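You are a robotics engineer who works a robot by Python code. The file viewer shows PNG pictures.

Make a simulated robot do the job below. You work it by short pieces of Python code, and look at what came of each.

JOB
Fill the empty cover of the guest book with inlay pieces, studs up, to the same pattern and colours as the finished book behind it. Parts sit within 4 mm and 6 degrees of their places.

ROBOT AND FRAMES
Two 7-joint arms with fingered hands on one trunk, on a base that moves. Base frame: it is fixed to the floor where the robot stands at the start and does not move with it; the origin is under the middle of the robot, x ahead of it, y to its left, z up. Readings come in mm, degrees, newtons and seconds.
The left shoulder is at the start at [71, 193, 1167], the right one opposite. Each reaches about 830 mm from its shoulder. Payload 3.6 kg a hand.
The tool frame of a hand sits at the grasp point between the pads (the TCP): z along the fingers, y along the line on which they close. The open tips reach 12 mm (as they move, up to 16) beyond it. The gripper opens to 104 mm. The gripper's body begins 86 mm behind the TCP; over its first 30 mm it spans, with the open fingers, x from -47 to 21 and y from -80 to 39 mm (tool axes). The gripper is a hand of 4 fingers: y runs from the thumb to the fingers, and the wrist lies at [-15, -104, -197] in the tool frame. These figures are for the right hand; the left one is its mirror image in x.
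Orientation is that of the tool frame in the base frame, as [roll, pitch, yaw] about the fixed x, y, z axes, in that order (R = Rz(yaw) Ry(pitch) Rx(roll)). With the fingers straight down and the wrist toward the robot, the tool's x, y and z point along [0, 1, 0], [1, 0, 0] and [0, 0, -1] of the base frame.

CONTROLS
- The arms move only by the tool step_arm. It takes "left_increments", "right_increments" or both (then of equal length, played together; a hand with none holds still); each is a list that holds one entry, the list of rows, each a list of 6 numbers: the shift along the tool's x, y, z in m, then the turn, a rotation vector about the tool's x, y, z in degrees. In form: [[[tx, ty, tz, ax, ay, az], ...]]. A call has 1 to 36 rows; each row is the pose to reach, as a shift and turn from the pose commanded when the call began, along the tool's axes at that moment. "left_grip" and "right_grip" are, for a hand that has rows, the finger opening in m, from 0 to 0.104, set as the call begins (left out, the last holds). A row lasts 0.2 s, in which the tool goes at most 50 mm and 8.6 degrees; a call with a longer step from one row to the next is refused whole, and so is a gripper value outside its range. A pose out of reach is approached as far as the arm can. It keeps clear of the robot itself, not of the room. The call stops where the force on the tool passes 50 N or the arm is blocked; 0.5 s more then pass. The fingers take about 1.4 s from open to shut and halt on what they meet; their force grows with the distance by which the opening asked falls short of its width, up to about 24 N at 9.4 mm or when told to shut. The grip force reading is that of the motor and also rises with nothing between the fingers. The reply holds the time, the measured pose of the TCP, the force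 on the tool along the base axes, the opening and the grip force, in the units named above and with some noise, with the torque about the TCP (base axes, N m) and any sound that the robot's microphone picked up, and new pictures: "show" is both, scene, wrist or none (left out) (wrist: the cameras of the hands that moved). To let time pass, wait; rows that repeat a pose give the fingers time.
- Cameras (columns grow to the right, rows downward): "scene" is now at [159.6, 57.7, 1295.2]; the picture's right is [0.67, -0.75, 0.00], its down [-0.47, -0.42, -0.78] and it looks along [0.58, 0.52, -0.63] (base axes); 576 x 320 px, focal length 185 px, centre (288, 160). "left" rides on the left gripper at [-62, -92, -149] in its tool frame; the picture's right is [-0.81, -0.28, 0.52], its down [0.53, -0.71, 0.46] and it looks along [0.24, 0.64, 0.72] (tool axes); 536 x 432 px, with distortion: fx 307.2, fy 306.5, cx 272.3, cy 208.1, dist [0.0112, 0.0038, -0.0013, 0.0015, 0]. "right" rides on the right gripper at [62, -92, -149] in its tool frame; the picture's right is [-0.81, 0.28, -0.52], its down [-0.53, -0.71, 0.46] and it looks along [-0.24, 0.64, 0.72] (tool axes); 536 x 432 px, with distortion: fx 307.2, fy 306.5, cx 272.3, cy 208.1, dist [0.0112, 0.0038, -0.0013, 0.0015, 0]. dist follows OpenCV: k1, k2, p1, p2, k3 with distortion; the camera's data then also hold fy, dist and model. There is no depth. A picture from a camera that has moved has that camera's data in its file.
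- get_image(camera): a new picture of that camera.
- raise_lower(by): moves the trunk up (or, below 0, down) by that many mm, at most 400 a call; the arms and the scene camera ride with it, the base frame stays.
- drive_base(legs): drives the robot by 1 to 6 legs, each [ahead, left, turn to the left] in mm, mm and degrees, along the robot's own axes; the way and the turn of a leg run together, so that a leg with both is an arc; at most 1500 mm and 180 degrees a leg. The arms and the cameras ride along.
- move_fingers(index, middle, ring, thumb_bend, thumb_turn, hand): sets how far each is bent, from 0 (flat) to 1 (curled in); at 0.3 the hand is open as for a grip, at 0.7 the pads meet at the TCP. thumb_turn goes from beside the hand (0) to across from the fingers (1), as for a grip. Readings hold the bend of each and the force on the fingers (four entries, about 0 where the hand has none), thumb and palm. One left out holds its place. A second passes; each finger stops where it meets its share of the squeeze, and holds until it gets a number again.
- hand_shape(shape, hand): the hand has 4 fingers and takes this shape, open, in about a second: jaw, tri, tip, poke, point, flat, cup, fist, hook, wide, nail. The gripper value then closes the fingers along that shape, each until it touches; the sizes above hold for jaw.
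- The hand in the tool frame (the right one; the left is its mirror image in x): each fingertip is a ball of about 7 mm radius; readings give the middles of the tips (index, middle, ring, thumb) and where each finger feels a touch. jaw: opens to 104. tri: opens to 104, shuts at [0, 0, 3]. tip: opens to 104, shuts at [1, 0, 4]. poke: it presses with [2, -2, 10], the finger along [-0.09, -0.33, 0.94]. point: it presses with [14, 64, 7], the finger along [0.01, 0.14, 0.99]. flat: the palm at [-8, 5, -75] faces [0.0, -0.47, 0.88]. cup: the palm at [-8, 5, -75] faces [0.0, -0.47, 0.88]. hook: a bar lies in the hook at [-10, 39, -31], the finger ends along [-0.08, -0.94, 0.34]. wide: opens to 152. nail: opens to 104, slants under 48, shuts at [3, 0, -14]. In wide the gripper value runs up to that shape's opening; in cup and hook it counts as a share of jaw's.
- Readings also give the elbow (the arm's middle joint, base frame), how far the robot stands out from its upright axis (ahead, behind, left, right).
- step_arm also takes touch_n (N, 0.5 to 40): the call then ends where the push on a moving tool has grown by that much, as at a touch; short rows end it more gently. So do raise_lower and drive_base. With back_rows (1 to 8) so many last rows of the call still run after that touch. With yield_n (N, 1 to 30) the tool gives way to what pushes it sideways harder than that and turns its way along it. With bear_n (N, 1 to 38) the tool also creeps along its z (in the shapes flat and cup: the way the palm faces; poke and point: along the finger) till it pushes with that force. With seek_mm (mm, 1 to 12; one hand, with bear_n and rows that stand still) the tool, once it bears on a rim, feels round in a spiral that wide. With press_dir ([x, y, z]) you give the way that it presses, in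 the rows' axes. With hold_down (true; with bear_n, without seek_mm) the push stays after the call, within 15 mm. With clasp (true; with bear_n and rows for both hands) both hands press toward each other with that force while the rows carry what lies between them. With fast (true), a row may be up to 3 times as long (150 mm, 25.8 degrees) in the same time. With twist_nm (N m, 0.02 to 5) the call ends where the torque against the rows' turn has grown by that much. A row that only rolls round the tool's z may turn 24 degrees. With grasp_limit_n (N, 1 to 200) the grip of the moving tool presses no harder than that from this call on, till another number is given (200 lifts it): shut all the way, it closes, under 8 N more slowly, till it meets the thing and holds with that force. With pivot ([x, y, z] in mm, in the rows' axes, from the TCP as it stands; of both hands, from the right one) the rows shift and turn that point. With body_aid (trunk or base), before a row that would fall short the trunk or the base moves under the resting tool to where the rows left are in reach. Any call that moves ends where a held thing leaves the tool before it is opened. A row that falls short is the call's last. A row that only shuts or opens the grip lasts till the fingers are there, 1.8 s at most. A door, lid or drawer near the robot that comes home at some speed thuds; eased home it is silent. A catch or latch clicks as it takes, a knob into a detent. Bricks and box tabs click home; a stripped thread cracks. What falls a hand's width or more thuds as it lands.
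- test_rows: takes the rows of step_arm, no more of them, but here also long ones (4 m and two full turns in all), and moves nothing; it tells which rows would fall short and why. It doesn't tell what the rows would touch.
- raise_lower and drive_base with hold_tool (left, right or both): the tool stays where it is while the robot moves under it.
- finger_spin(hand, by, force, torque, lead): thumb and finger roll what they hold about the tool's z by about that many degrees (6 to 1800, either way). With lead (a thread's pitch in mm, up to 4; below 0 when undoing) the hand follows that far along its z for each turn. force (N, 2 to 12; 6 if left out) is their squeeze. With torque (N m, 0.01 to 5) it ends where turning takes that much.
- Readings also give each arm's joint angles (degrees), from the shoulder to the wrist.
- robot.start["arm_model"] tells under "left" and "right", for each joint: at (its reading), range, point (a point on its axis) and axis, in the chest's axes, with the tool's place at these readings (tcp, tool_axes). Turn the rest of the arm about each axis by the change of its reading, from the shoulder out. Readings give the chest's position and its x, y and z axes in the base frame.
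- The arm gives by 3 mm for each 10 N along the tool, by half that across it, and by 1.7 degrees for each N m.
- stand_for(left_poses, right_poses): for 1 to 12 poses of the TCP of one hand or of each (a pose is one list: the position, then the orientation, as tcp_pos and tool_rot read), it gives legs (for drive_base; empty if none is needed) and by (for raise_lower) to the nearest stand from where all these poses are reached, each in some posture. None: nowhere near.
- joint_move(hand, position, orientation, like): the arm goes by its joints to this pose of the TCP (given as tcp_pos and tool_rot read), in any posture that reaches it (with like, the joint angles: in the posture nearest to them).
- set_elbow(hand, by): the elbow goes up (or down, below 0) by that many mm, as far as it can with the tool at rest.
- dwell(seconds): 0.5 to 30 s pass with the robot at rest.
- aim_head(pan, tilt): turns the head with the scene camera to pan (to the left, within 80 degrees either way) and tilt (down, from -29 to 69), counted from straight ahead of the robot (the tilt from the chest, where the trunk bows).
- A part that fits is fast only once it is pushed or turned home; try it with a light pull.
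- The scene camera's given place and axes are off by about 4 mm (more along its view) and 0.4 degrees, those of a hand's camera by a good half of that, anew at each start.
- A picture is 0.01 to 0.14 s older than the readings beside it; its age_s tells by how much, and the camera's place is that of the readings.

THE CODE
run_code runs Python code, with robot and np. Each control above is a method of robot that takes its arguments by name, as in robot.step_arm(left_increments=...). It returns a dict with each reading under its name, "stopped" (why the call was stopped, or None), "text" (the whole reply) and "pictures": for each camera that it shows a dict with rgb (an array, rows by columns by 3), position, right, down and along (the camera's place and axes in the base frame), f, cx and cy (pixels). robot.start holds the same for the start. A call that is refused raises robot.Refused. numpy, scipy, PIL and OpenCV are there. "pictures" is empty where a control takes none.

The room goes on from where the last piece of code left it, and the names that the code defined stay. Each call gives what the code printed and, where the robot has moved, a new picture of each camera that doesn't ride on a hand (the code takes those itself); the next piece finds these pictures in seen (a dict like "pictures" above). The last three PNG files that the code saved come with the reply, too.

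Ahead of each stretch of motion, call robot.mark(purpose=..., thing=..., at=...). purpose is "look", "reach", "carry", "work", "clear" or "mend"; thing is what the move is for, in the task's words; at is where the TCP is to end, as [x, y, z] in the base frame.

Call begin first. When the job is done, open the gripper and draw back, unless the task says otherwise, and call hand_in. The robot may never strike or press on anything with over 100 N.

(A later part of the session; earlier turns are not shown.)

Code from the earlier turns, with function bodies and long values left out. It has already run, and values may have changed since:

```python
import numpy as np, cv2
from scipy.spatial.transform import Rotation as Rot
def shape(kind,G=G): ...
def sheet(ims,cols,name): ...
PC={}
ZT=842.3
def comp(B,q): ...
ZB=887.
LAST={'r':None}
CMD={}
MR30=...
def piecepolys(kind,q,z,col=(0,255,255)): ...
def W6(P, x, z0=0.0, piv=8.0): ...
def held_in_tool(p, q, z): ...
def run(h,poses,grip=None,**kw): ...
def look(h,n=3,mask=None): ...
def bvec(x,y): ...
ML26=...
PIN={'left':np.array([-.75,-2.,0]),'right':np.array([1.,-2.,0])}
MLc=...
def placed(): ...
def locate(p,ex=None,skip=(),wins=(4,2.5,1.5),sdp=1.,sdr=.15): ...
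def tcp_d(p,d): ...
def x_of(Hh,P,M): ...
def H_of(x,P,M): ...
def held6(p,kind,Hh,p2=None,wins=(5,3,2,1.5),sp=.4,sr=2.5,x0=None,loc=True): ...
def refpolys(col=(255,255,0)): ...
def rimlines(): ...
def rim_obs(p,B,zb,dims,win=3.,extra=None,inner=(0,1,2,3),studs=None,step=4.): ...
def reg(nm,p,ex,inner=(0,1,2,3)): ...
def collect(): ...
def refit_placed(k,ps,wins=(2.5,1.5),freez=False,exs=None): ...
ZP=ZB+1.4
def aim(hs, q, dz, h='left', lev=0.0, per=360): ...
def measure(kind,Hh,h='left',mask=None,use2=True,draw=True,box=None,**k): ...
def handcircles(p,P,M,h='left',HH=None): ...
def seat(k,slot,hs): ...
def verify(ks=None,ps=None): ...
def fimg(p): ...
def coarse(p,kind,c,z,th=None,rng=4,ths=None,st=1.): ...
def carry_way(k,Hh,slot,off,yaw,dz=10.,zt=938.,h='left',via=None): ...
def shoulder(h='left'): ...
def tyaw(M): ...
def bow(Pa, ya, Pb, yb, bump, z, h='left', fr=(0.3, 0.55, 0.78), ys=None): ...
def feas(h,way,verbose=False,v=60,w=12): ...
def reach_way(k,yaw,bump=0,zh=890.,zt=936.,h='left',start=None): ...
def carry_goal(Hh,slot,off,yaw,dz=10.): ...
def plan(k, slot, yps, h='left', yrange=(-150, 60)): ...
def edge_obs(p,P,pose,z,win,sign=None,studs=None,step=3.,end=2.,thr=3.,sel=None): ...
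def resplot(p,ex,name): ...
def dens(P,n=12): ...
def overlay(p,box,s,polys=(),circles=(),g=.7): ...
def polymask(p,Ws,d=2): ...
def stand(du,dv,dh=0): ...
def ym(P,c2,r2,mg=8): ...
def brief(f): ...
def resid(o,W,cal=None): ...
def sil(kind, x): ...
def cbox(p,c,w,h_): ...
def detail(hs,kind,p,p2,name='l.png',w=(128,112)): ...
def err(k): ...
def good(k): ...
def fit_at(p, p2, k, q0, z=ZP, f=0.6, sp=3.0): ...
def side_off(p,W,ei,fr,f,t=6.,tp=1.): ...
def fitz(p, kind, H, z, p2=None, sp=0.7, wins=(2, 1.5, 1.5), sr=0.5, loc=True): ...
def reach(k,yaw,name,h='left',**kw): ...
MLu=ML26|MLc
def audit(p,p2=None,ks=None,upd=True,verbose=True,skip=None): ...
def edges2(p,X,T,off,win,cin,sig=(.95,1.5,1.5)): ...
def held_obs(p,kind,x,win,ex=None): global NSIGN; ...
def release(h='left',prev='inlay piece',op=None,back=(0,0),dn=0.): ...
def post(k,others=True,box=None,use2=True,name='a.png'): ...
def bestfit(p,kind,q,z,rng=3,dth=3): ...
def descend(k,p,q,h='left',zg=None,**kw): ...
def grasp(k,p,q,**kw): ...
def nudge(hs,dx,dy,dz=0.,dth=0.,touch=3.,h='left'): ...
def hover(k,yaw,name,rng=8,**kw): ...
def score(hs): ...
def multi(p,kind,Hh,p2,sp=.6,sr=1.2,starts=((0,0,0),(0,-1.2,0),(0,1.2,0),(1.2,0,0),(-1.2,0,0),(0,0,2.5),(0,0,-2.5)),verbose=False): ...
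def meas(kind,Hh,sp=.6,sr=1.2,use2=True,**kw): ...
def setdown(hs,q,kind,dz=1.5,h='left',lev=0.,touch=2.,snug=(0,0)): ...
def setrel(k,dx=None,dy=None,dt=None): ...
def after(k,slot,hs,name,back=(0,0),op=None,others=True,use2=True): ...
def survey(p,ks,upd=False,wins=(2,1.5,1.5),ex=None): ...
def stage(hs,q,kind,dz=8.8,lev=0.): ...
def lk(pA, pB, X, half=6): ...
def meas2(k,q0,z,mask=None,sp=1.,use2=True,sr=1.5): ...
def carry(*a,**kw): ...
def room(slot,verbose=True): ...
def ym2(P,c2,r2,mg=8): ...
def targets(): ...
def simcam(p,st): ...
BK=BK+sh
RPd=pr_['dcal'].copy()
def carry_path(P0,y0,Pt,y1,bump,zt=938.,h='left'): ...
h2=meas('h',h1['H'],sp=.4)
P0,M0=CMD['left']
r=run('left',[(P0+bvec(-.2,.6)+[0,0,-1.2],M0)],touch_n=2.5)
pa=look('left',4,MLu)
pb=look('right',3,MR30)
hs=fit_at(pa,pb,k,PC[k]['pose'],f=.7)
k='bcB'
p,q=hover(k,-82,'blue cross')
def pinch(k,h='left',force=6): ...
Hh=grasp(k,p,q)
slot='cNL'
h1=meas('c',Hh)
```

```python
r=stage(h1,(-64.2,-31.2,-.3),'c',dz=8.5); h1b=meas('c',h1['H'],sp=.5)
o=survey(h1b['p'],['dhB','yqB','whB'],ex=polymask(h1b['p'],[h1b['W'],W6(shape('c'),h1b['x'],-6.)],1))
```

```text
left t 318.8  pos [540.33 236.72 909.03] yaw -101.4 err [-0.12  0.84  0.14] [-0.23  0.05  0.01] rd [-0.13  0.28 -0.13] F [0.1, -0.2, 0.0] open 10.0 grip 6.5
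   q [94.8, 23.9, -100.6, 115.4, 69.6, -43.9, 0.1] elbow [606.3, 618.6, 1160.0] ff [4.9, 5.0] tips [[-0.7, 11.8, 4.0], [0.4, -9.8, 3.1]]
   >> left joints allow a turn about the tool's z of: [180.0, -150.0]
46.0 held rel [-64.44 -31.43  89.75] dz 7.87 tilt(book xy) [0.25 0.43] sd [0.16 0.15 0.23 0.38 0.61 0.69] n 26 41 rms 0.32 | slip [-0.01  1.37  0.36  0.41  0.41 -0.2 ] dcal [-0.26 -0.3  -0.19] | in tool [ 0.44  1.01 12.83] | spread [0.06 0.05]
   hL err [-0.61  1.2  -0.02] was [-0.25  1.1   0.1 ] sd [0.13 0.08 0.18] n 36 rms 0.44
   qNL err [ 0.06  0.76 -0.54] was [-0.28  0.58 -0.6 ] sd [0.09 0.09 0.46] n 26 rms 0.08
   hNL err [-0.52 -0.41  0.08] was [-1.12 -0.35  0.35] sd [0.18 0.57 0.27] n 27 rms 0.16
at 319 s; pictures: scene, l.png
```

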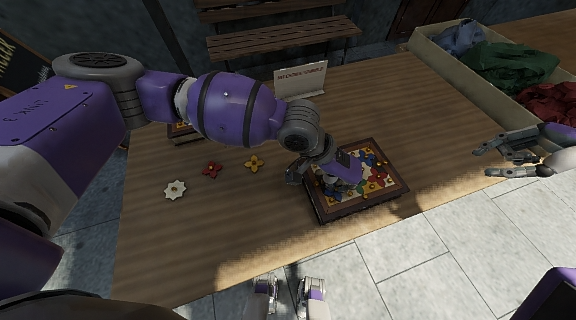

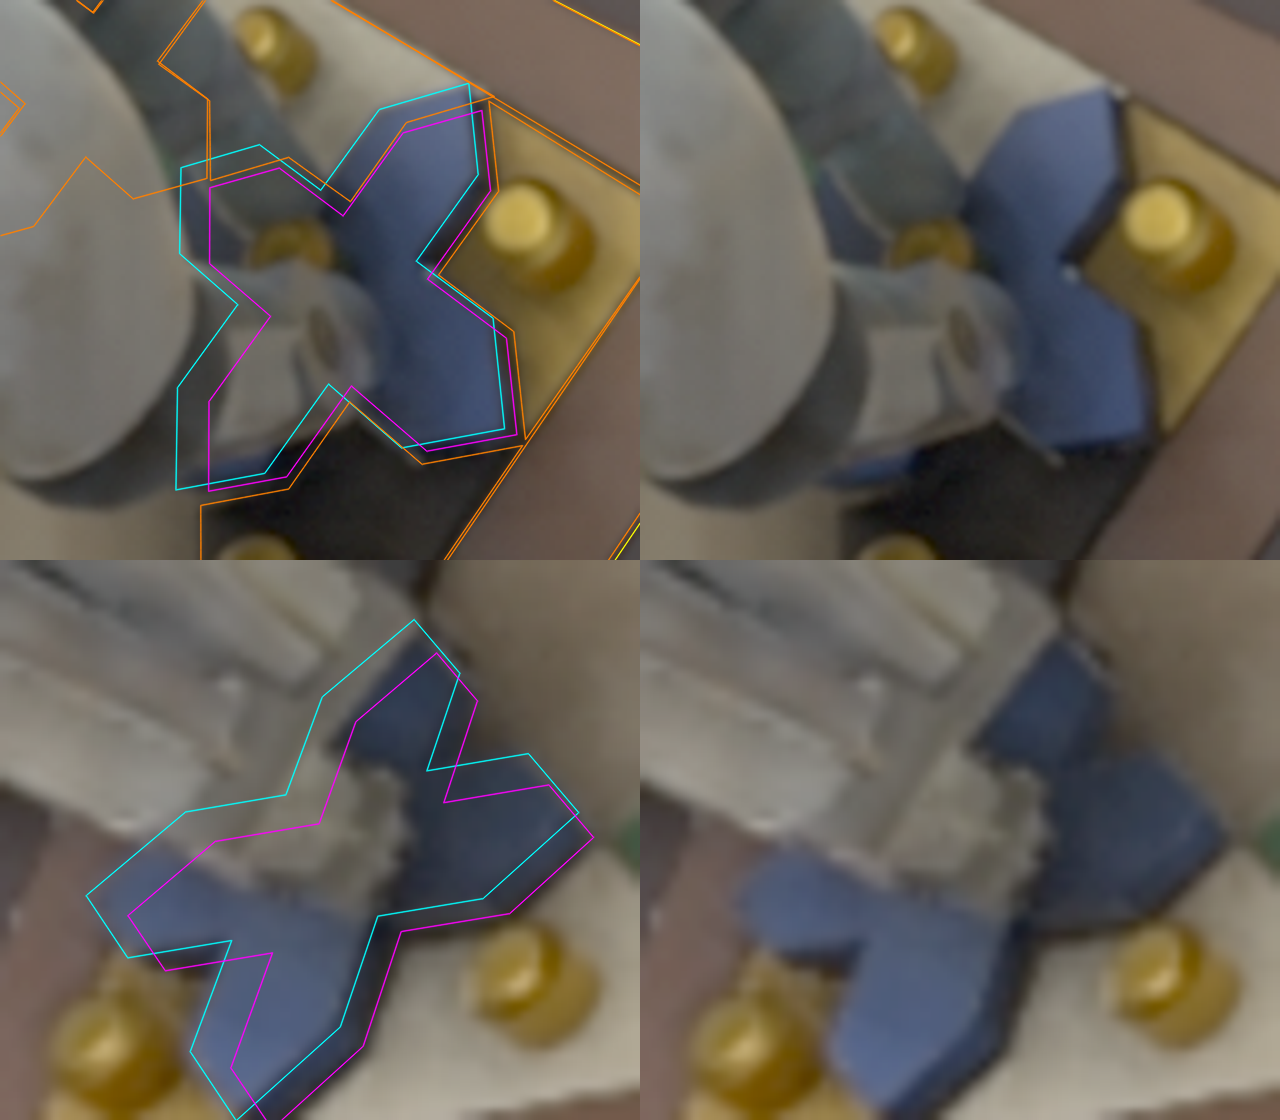

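```python
r=setdown(h1b,(-64.2,-31.25,-.3),'c',dz=2.0,snug=(0,-.9)); print(r['stopped'],r.get('left_touch'))
h2=meas('c',h1b['H'],sp=.4)
```

```text
left t 319.9 STOP pos [540.08 236.21 907.01] yaw -101.3 err [0.28 0.56 3.96] [-0.13 -0.11  0.09] rd [ 0.12 -0.71  0.09] F [0.1, -0.2, 0.3] open 10.1 grip 6.1
   q [94.6, 23.9, -100.7, 115.3, 69.3, -43.8, 0.1] elbow [607.6, 620.6, 1158.7] ff [5.1, 5.5] tips [[-0.7, 11.8, 4.0], [0.4, -9.8, 3.1]]
   >> left joints allow a turn about the tool's z of: [180.0, -150.0]
   >> stopped in row 3 (left hand): the force on the tool changed by as much as was asked; the commanded pose now lies on the row's line, as far along as th
stopped in row 3 (left hand): the force on the tool changed by as much as was asked; the commanded pose now lies on the row's line, as far along as the tool got [[-1.4, 8.8, 4.2], None, None, [0.6, -5.0, 4.2]]
38.6 held rel [-64.08 -31.24  90.51] dz 5.82 tilt(book xy) [1.69 0.64] sd [0.15 0.16 0.24 0.38 0.63 0.72] n 24 41 rms 0.26 | slip [ 0.23  1.46  0.16  0.82  1.07 -0.71] dcal [-0.27  0.09 -0.57] | in tool [ 0.82  1.15 12.99] | spread [0.15 0.11]
at 320 s; pictures: scene, l.png
```

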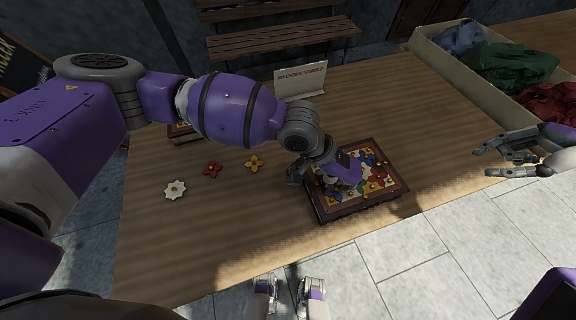

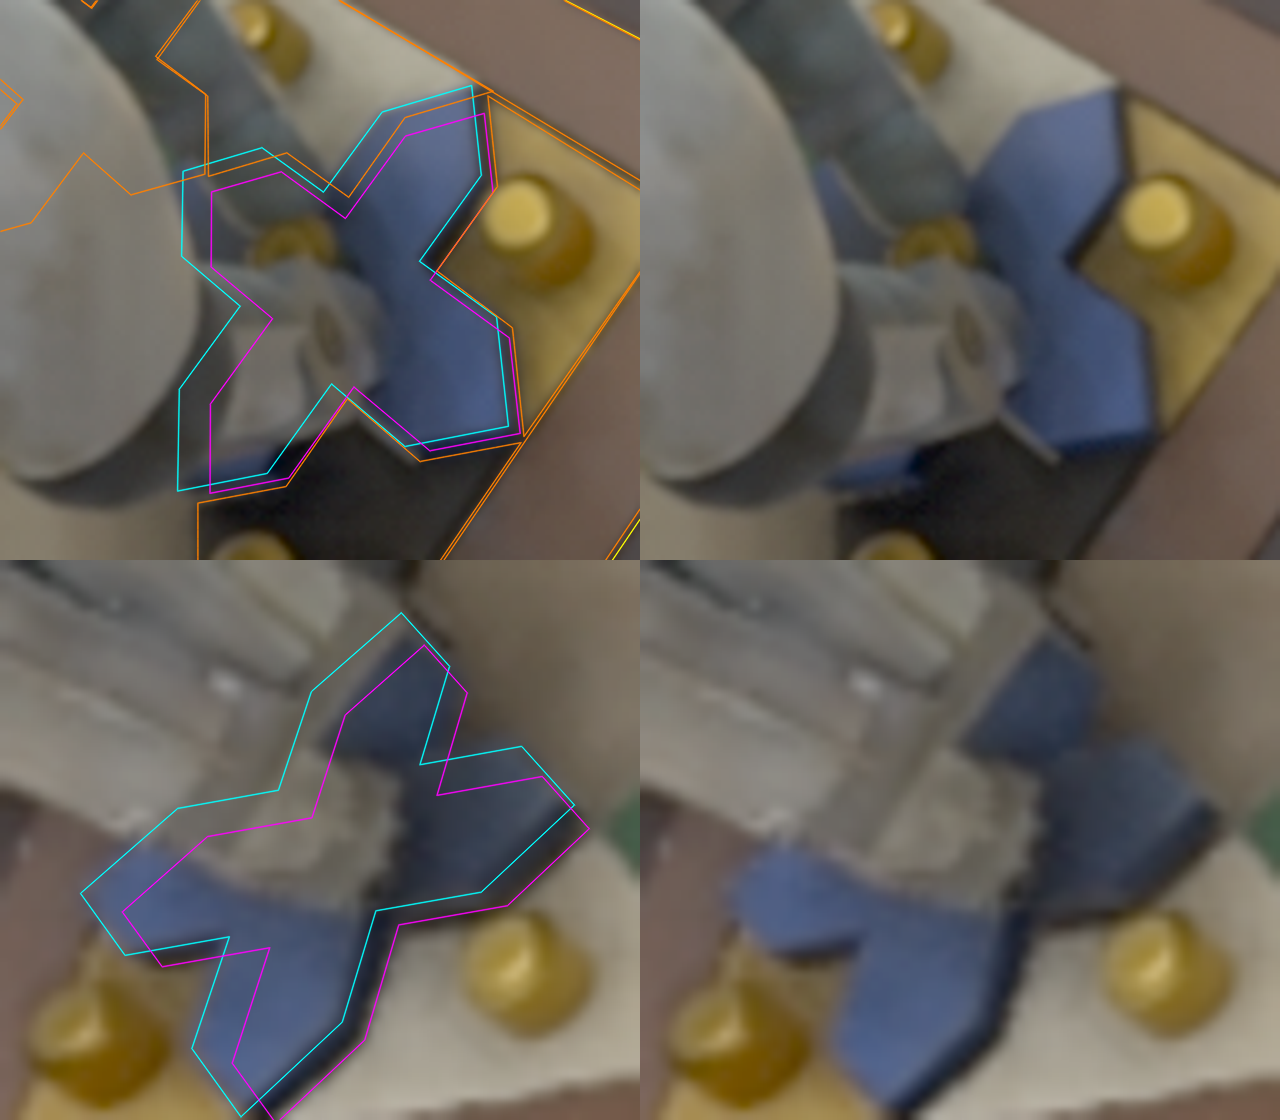

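```python
import inspect
ok=[]
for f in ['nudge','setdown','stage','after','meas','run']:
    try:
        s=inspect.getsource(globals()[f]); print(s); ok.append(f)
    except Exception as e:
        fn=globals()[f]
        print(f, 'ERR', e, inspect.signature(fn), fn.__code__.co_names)
print(k, slot)
print({kk:(type(v).__name__) for kk,v in h2.items()})
```

```text
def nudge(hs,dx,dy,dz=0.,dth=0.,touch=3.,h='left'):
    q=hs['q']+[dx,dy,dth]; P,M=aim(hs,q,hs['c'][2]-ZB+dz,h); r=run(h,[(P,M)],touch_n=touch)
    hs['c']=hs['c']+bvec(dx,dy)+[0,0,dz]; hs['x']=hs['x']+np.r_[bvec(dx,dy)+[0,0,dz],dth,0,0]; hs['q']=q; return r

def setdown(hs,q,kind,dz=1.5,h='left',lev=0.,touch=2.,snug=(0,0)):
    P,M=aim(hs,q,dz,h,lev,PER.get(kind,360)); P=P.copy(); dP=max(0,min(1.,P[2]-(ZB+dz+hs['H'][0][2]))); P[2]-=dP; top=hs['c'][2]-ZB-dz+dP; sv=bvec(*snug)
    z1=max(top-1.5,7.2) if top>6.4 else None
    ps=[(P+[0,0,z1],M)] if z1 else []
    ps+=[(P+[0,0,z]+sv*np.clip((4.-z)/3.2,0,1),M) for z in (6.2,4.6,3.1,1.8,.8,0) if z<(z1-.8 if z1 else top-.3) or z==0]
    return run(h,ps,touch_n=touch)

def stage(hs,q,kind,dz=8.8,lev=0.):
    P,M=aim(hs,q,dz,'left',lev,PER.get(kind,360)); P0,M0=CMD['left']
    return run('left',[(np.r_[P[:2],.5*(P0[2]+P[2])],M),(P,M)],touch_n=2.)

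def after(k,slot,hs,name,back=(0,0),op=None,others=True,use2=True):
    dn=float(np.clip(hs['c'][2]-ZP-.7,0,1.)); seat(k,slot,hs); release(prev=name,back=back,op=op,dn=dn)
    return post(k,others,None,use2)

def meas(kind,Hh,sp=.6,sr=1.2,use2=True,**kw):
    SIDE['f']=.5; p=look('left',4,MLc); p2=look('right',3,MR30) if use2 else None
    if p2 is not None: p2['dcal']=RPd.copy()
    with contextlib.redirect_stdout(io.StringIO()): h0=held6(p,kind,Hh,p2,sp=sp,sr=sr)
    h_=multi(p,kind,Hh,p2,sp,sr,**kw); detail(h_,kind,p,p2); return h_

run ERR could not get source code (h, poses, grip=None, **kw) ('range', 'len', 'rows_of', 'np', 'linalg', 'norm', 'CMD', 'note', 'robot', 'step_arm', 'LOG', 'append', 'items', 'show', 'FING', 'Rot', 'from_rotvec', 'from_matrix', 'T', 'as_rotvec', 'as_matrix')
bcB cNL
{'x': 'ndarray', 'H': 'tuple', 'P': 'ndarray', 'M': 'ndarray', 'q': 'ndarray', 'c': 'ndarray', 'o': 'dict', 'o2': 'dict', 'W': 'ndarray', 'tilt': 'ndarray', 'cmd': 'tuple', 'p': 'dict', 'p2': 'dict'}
at 320 s; pictures: none, as the robot has not moved
```

```python
print(h2['q'],h2['c'],h2['H'][0],h2['tilt'],h2['P'],h2['cmd'][0])
h3=meas('c',h2['H'],sp=.4)
print(h3['q'],h3['c'][2]-ZB)
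```

```text
[-64.08 -31.24  90.51] [540.43 234.55 894.84] [ 0.82  1.15 12.99] [1.69 0.64] [539.87 235.96 907.82] [540.08 236.21 907.01]
38.9 held rel [-64.09 -31.18  90.63] dz 5.81 tilt(book xy) [1.93 0.61] sd [0.15 0.15 0.24 0.38 0.63 0.71] n 24 41 rms 0.25 | slip [ 0.02  1.18  0.01  0.08  0.23 -0.12] dcal [-0.27  0.08 -0.58] | in tool [ 0.87  1.12 13.  ] | spread [0.15 0.1 ]
[-64.09 -31.18  90.63] 5.813744752739694
at 320 s; pictures: l.png
```

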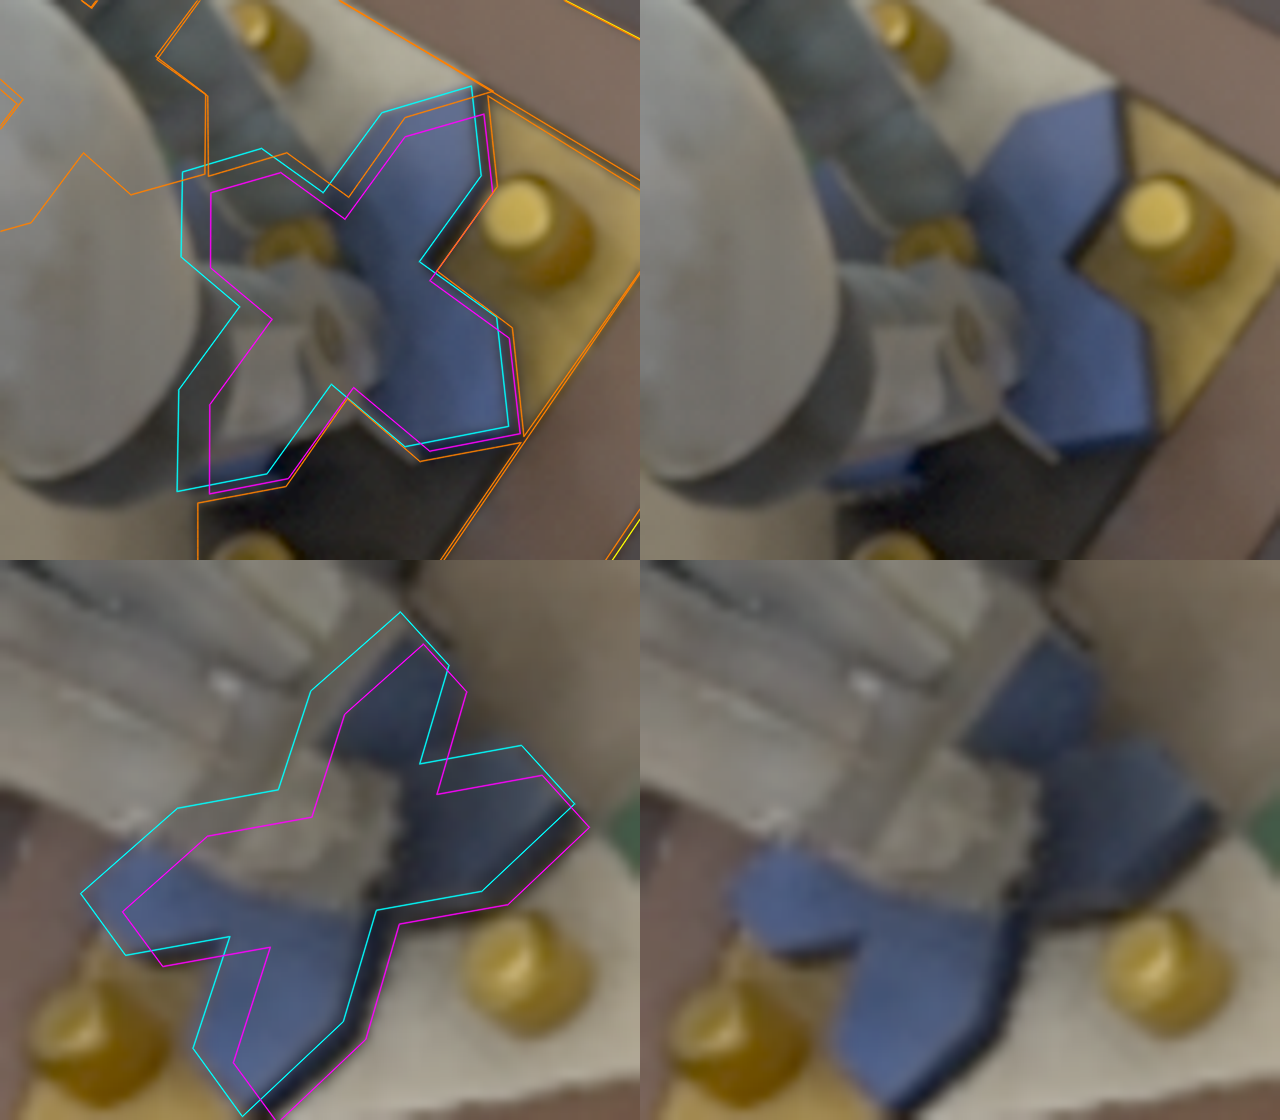

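```python
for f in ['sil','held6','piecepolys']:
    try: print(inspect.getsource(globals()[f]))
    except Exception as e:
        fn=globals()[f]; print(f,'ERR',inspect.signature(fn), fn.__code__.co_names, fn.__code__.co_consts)
print(shape('c'))
for j in placed(): print(j,PC[j].get('slot'),err(j))
```

```text
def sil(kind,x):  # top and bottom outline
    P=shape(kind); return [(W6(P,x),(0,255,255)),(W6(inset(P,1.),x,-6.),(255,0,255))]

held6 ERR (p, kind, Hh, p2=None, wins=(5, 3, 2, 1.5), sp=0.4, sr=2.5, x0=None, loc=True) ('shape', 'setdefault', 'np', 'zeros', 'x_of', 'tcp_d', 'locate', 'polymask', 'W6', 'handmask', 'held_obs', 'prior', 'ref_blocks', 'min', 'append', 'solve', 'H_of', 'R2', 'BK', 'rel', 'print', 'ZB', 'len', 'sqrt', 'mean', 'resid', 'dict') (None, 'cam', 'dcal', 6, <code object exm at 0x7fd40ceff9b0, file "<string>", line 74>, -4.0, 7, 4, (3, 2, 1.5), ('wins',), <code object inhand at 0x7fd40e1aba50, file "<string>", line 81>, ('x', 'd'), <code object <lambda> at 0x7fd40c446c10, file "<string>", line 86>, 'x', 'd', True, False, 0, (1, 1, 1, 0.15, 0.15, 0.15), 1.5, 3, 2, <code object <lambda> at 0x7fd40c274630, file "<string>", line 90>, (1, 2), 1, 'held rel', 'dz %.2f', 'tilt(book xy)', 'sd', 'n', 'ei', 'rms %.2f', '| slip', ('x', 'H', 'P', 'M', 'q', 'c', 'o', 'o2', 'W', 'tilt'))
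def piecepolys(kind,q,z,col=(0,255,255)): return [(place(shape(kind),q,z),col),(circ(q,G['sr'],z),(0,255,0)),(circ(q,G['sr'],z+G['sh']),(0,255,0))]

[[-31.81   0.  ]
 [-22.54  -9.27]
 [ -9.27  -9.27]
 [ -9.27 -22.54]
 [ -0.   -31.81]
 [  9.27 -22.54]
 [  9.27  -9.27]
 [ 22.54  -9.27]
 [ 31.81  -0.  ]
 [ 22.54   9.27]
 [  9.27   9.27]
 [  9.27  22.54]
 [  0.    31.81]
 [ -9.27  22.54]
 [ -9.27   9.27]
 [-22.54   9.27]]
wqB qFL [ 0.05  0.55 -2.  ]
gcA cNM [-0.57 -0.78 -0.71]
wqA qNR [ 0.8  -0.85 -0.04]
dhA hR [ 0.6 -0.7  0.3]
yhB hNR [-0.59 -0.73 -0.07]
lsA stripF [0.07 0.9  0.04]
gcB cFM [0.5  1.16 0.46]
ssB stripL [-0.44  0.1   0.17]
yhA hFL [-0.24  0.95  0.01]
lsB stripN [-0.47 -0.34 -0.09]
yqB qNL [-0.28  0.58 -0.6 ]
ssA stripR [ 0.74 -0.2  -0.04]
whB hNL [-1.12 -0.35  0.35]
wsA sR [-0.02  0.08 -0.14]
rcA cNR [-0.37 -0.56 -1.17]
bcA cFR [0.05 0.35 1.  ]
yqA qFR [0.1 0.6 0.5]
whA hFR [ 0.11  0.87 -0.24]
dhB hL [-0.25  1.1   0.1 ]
at 320 s; pictures: none, as the robot has not moved
```

```python
h2=h3
P0,M0=CMD['left']
M1=Rot.from_rotvec([-0.5*h2['x'][4],-0.5*h2['x'][5],0],degrees=True).as_matrix()@M0
Pc=h2['c']+(M1@M0.T)@(h2['P']-h2['c'])-h2['P']   # keep the piece's middle where it is while levelling
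print(Pc)
steps=[(.7,-.5,0),(.6,-.6,-1.2),(.45,-.6,-2.4),(.35,-.6,-3.6)]
robot.mark(purpose='carry',thing='blue cross inlay piece',at=(P0+Pc+bvec(.35,-.6)+[0,0,-3.6]).tolist())
r=run('left',[(P0+Pc+bvec(a,b)+[0,0,c],M1) for a,b,c in steps],touch_n=3.5)
h3=meas('c',h2['H'],sp=.6)
print(r['left_force'],r['stopped'])
```

```text
[ 0.19  0.13 -0.01]
left t 321.0  pos [541.61 235.02 903.13] yaw -101.4 err [ 1.82 -0.81 -0.27] [ 0.1  -0.23 -0.02] rd [-0.11  0.18  0.67] F [1.1, 0.9, -0.2] open 10.1 grip 6.0
   q [93.9, 23.9, -100.8, 114.5, 69.8, -42.9, -0.9] elbow [603.0, 619.5, 1154.6] ff [5.0, 5.2] tips [[-0.7, 11.8, 4.0], [0.4, -9.8, 3.1]]
   >> left joints allow a turn about the tool's z of: [180.0, -150.0]
41.3 held rel [-62.91 -32.23  89.96] dz 2.35 tilt(book xy) [0.21 0.14] sd [0.18 0.16 0.24 0.41 0.62 0.73] n 24 40 rms 0.72 | slip [-2.1   0.34 -0.4  -0.58 -0.81  0.68] dcal [ 0.6  -0.45 -0.75] | in tool [-0.14  1.54 12.61] | spread [0.06 0.15]
[1.1, 0.9, -0.2] None
at 321 s; pictures: scene, l.png
```

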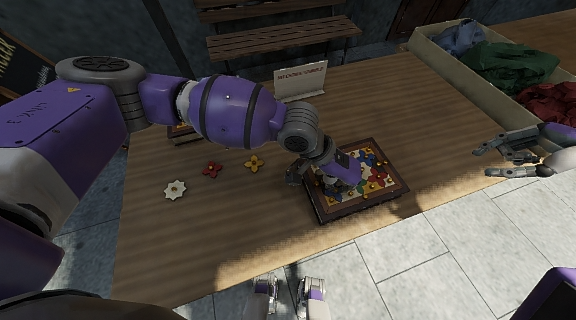

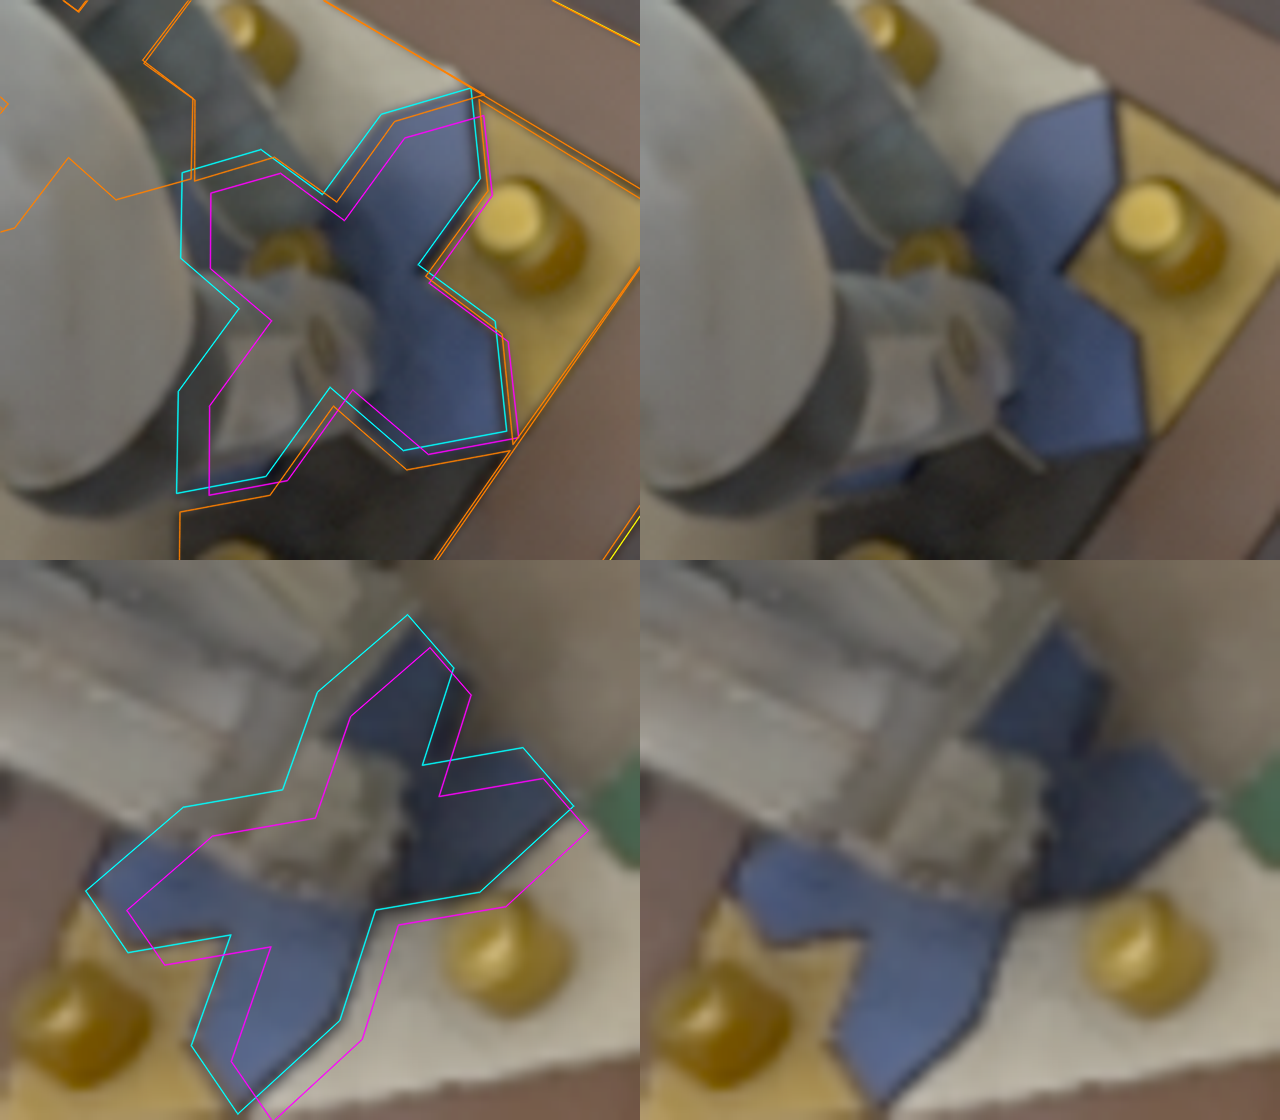

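```python
p=look('left',6,MLc); p2=look('right',6,MR30)
b1=cbox(p,h3['c'],220,190); b2=cbox(p2,h3['c']+bvec(20,-5),130,100)
sheet([overlay(p,b1,4,g=.6),overlay(h2['p'],b1,4,g=.6),overlay(p2,b2,7,g=.6),overlay(h2['p2'],b2,7,g=.6)],2,'l.png')
print(LAST['r']['left_force'])
```

```text
[1.1, 0.9, -0.2]
at 321 s; pictures: l.png
```

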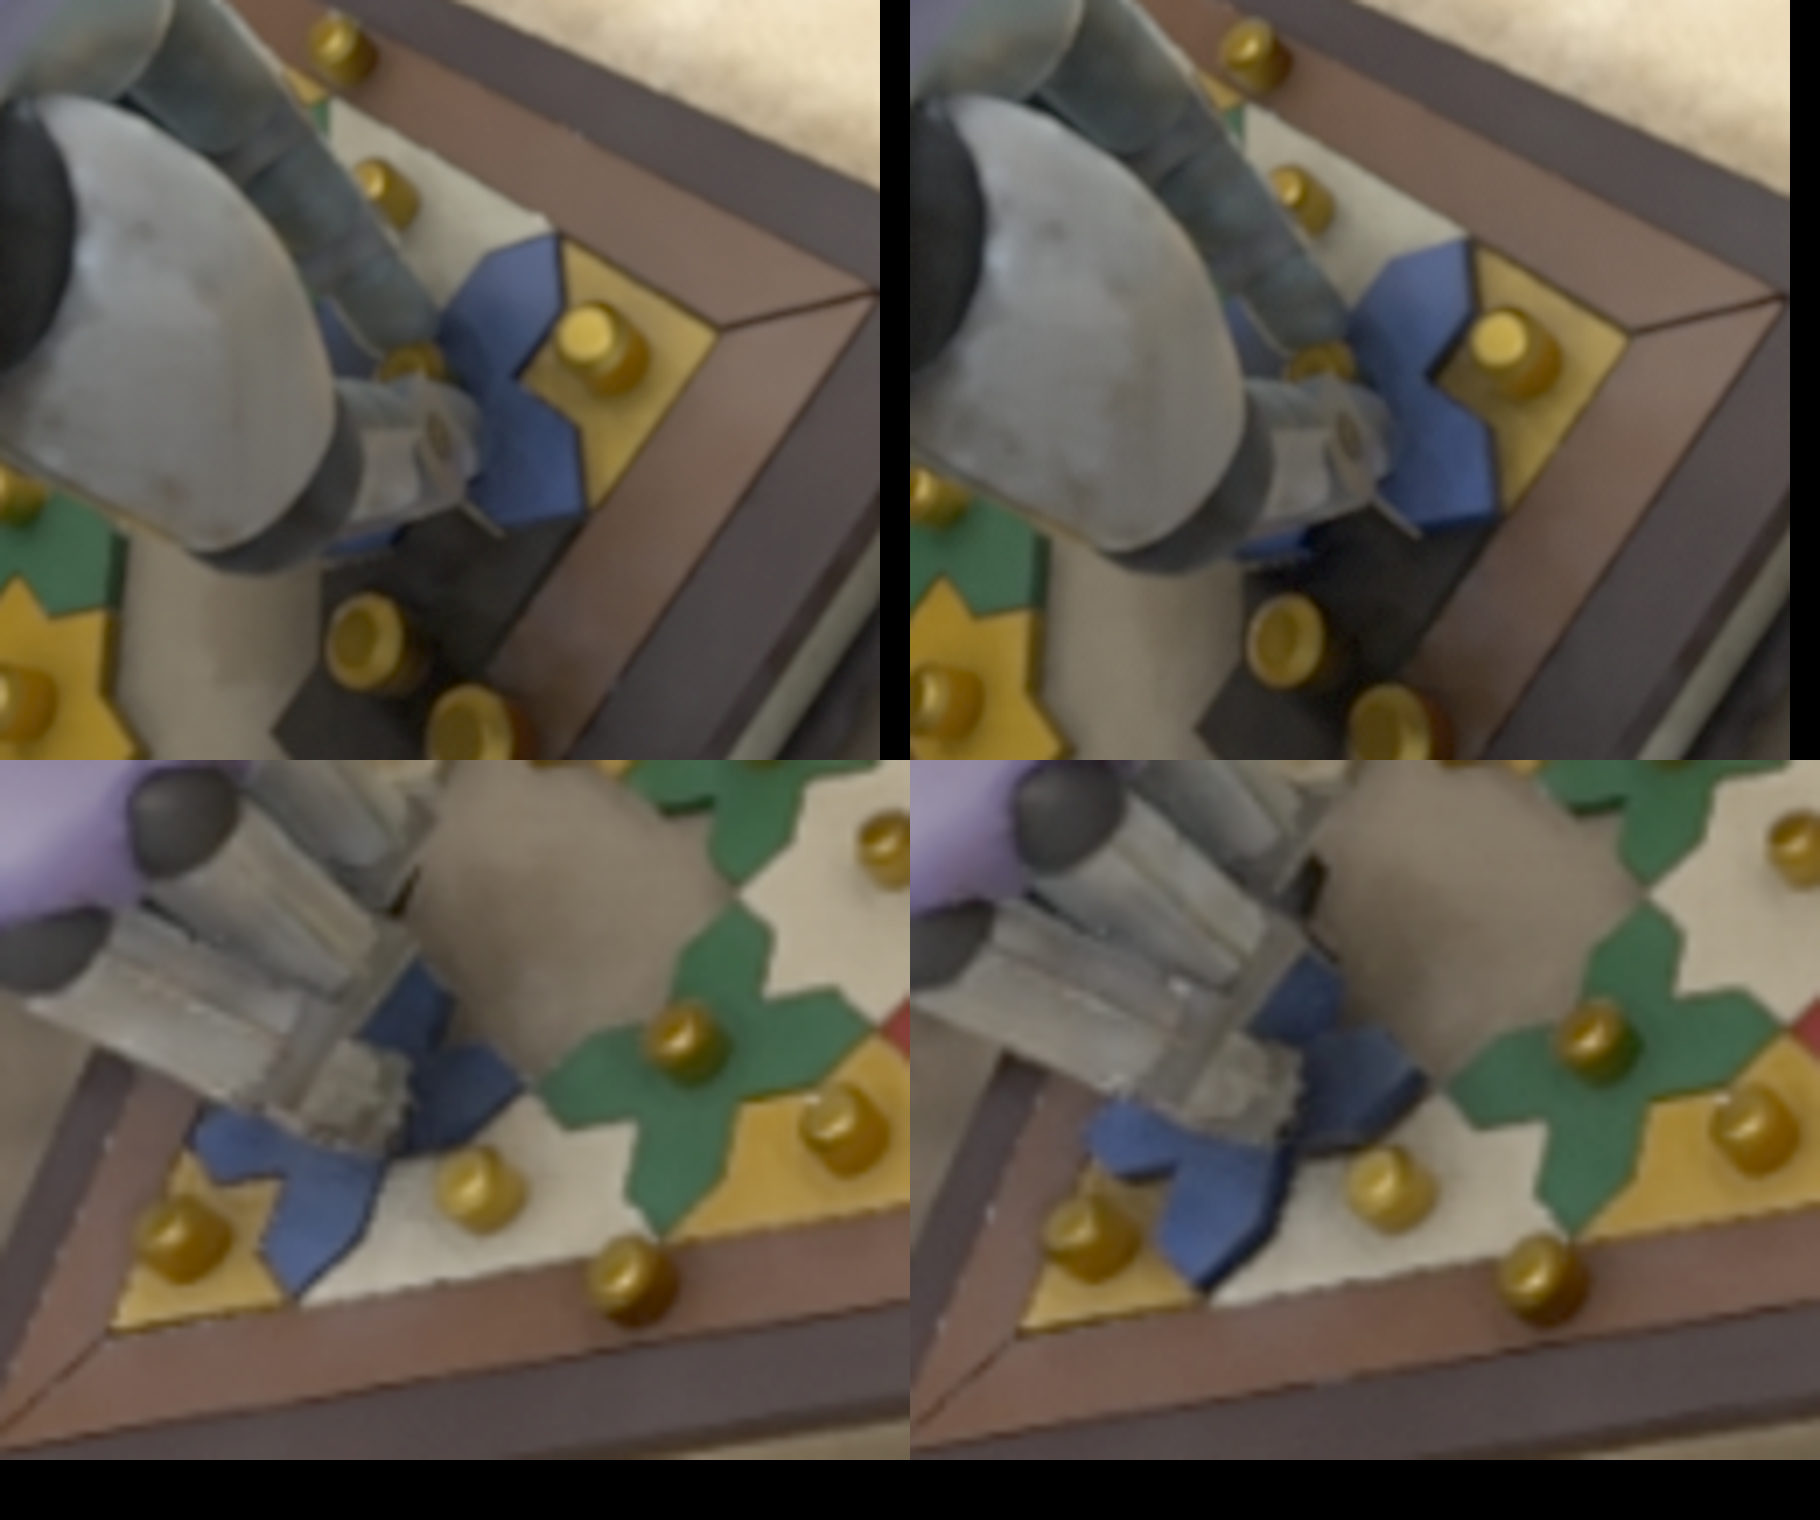

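```python
pa,pb=after(k,slot,h3,'blue cross inlay piece')
```

```text
left t 323.2  pos [540.3  234.27 924.51] yaw -101.4 err [ 0.05 -1.36  0.17] [ 0.04 -0.2  -0.06] rd [ 0.5  -0.97 -0.01] F [0.4, -0.3, 0.2] open 16.8 grip 0.1
   q [95.9, 24.3, -99.1, 116.4, 71.7, -44.8, 0.0] elbow [607.2, 619.9, 1165.0] ff [0.0, 0.0] tips [[-0.9, 14.7, 4.4], [0.2, -15.9, 3.3]]
   >> left joints allow a turn about the tool's z of: [180.0, -150.0]
coarse shift [0. 0. 0.]
   cNL err [ 0.79 -0.12  0.23] sd [0.1  0.14 0.34] dz 0.3 [31, 51] moved [-0.15  0.19  0.27]
   qNL err [-0.24  0.5  -0.6 ] sd [0.07 0.09 0.32] dz 0.2 [34, 31] moved [ 0.04 -0.08 -0.  ]
   hNL err [ 0.93 -0.63  0.2 ] sd [0.08 0.14 0.21] dz 0.1 [38, 44] moved [ 2.05 -0.28 -0.15]
   hL err [-0.44  1.51 -1.27] sd [0.13 0.1  0.23] dz -0.3 [29, 22] moved [-0.19  0.41 -1.37]
at 323 s; pictures: scene, a.png
```

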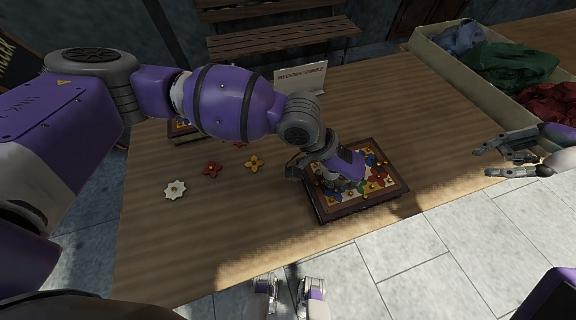

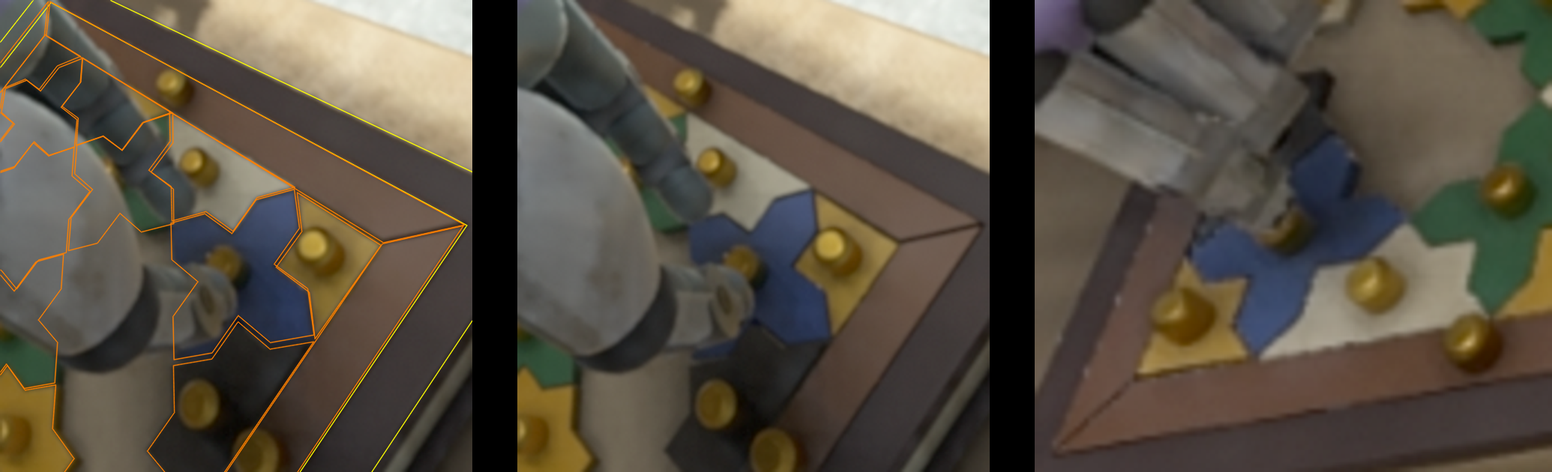

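```python
plan('rcB','cFL',[-90,-75,-60,-45,-30],yrange=(-150,10))
print(PC['rcB']['pose'],PC['wsB']['pose'],CMD['left'][0],BK)
q=room('cFL')
```

```text
rcB pick -90 bump 0 -> cFL [(-94, 0), (-4, 0)]
rcB pick -75 bump 0 -> cFL [(-79, 0)]
rcB pick -60 bump 0 -> cFL [(-64, 0)]
rcB pick -45 bump 0 -> cFL [(-139, 0), (-49, 0)]
rcB pick -30 bump 0 -> cFL [(-124, 0), (-34, 0)]
[639.52 587.84  20.46] [575.07 682.26   5.01] [540.26 235.29 924.38] [588.87 182.24 -73.19]
cFL best offset [ 0.03  0.52 -0.65] gaps [-0.37 -0.36 -0.33  0.54  0.76  1.02  1.31]
at 323 s; pictures: scene
```

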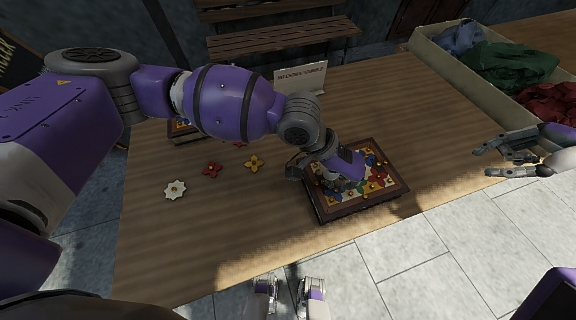

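```python
k='rcB'; slot='cFL'
p,q=hover(k,-60,'red cross inlay piece')
pr=look('right',5,MR30); pr['dcal']=RPd.copy(); locate(pr,None) if False else None
```

```text
bump 0
left t 325.8  pos [641.59 587.78 890.47] yaw -43.5 err [1.21 0.49 0.47] [-0.18  0.14 -0.21] rd [0.21 0.02 0.03] F [-1.0, -0.8, 0.0] open 23.1 grip 0.1
   q [85.1, 85.6, -97.2, 125.2, 58.4, -28.7, 15.3] elbow [395.6, 855.3, 1218.9] ff [0.0, 0.0] tips [[0.2, 19.7, 3.9], [0.4, -20.2, 2.3]]
   >> left joints allow a turn about the tool's z of: [0.0, 0.0]
rcB at [640.78 587.02  20.53] shift [ 1.26 -0.82  0.07] 0.2153738991431095
at 326 s; pictures: scene, l.png
```

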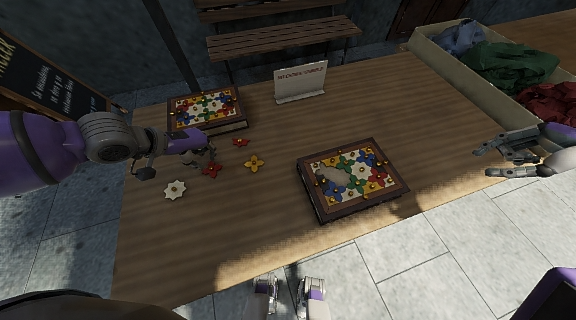

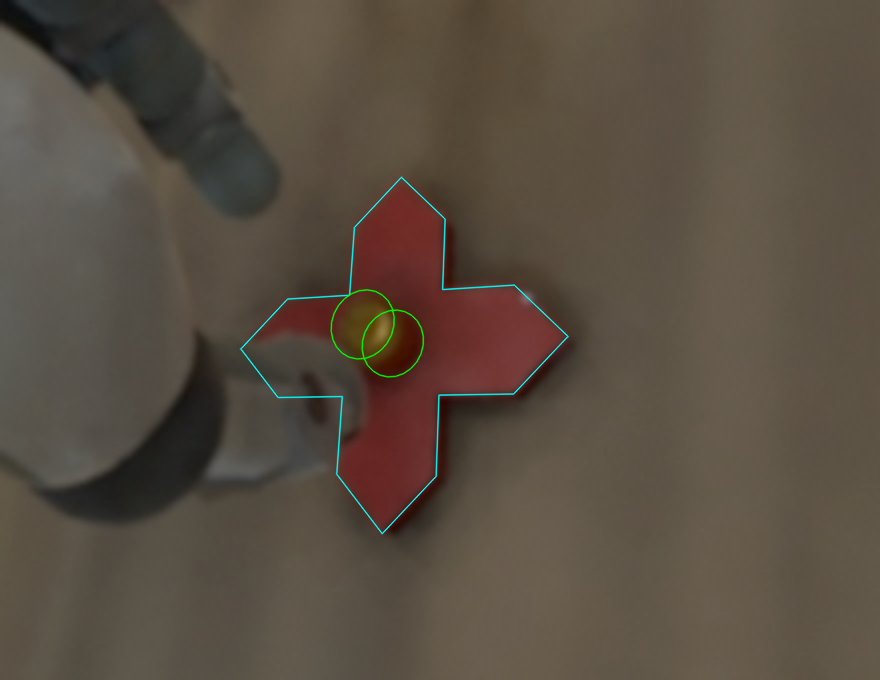

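```python
pr=look('right',8,MR30); pr['dcal']=RPd.copy()
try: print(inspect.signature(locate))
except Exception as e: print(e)
sv=survey(pr,placed())
b=cbox(pr,np.r_[BK[:2],ZP],230,170)
sheet([overlay(pr,b,7,refpolys(),g=.6)],1,'a.png')
overlay(pr,b,7,g=.6).save('b.png')
```

```text
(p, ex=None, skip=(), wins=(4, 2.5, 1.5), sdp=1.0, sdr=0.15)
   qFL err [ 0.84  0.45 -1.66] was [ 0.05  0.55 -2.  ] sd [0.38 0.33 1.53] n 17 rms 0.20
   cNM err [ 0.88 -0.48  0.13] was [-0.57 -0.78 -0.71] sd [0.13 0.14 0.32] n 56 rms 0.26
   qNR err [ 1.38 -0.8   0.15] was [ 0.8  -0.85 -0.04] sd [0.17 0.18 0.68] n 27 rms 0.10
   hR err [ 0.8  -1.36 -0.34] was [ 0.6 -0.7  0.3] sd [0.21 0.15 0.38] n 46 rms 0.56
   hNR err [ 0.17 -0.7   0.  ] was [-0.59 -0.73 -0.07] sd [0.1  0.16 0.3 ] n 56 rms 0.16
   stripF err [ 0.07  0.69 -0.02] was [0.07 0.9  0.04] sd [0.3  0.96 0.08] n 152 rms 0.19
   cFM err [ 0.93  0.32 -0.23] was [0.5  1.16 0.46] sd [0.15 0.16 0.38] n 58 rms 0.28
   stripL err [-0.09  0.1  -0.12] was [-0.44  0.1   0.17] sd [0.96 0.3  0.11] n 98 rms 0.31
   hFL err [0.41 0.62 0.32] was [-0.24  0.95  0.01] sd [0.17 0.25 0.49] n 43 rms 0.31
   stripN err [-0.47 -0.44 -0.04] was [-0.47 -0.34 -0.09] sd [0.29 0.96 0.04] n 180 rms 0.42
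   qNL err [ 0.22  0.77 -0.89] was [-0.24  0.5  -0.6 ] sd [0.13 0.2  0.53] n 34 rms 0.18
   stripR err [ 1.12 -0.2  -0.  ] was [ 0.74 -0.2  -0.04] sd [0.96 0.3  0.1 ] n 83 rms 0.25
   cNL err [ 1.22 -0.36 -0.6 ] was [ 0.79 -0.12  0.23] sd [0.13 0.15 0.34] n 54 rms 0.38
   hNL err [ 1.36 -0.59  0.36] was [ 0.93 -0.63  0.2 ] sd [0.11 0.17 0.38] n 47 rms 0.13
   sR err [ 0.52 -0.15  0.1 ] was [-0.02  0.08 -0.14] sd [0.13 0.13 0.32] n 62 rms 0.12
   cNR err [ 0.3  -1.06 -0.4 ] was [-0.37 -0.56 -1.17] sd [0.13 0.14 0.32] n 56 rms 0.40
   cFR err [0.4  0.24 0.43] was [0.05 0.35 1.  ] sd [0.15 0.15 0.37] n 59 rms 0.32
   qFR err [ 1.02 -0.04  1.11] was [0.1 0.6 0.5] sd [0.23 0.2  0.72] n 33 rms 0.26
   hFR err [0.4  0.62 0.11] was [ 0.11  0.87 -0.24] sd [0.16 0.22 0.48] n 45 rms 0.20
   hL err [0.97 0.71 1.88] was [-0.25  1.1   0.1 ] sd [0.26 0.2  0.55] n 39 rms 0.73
at 326 s; pictures: a.png, b.png
```

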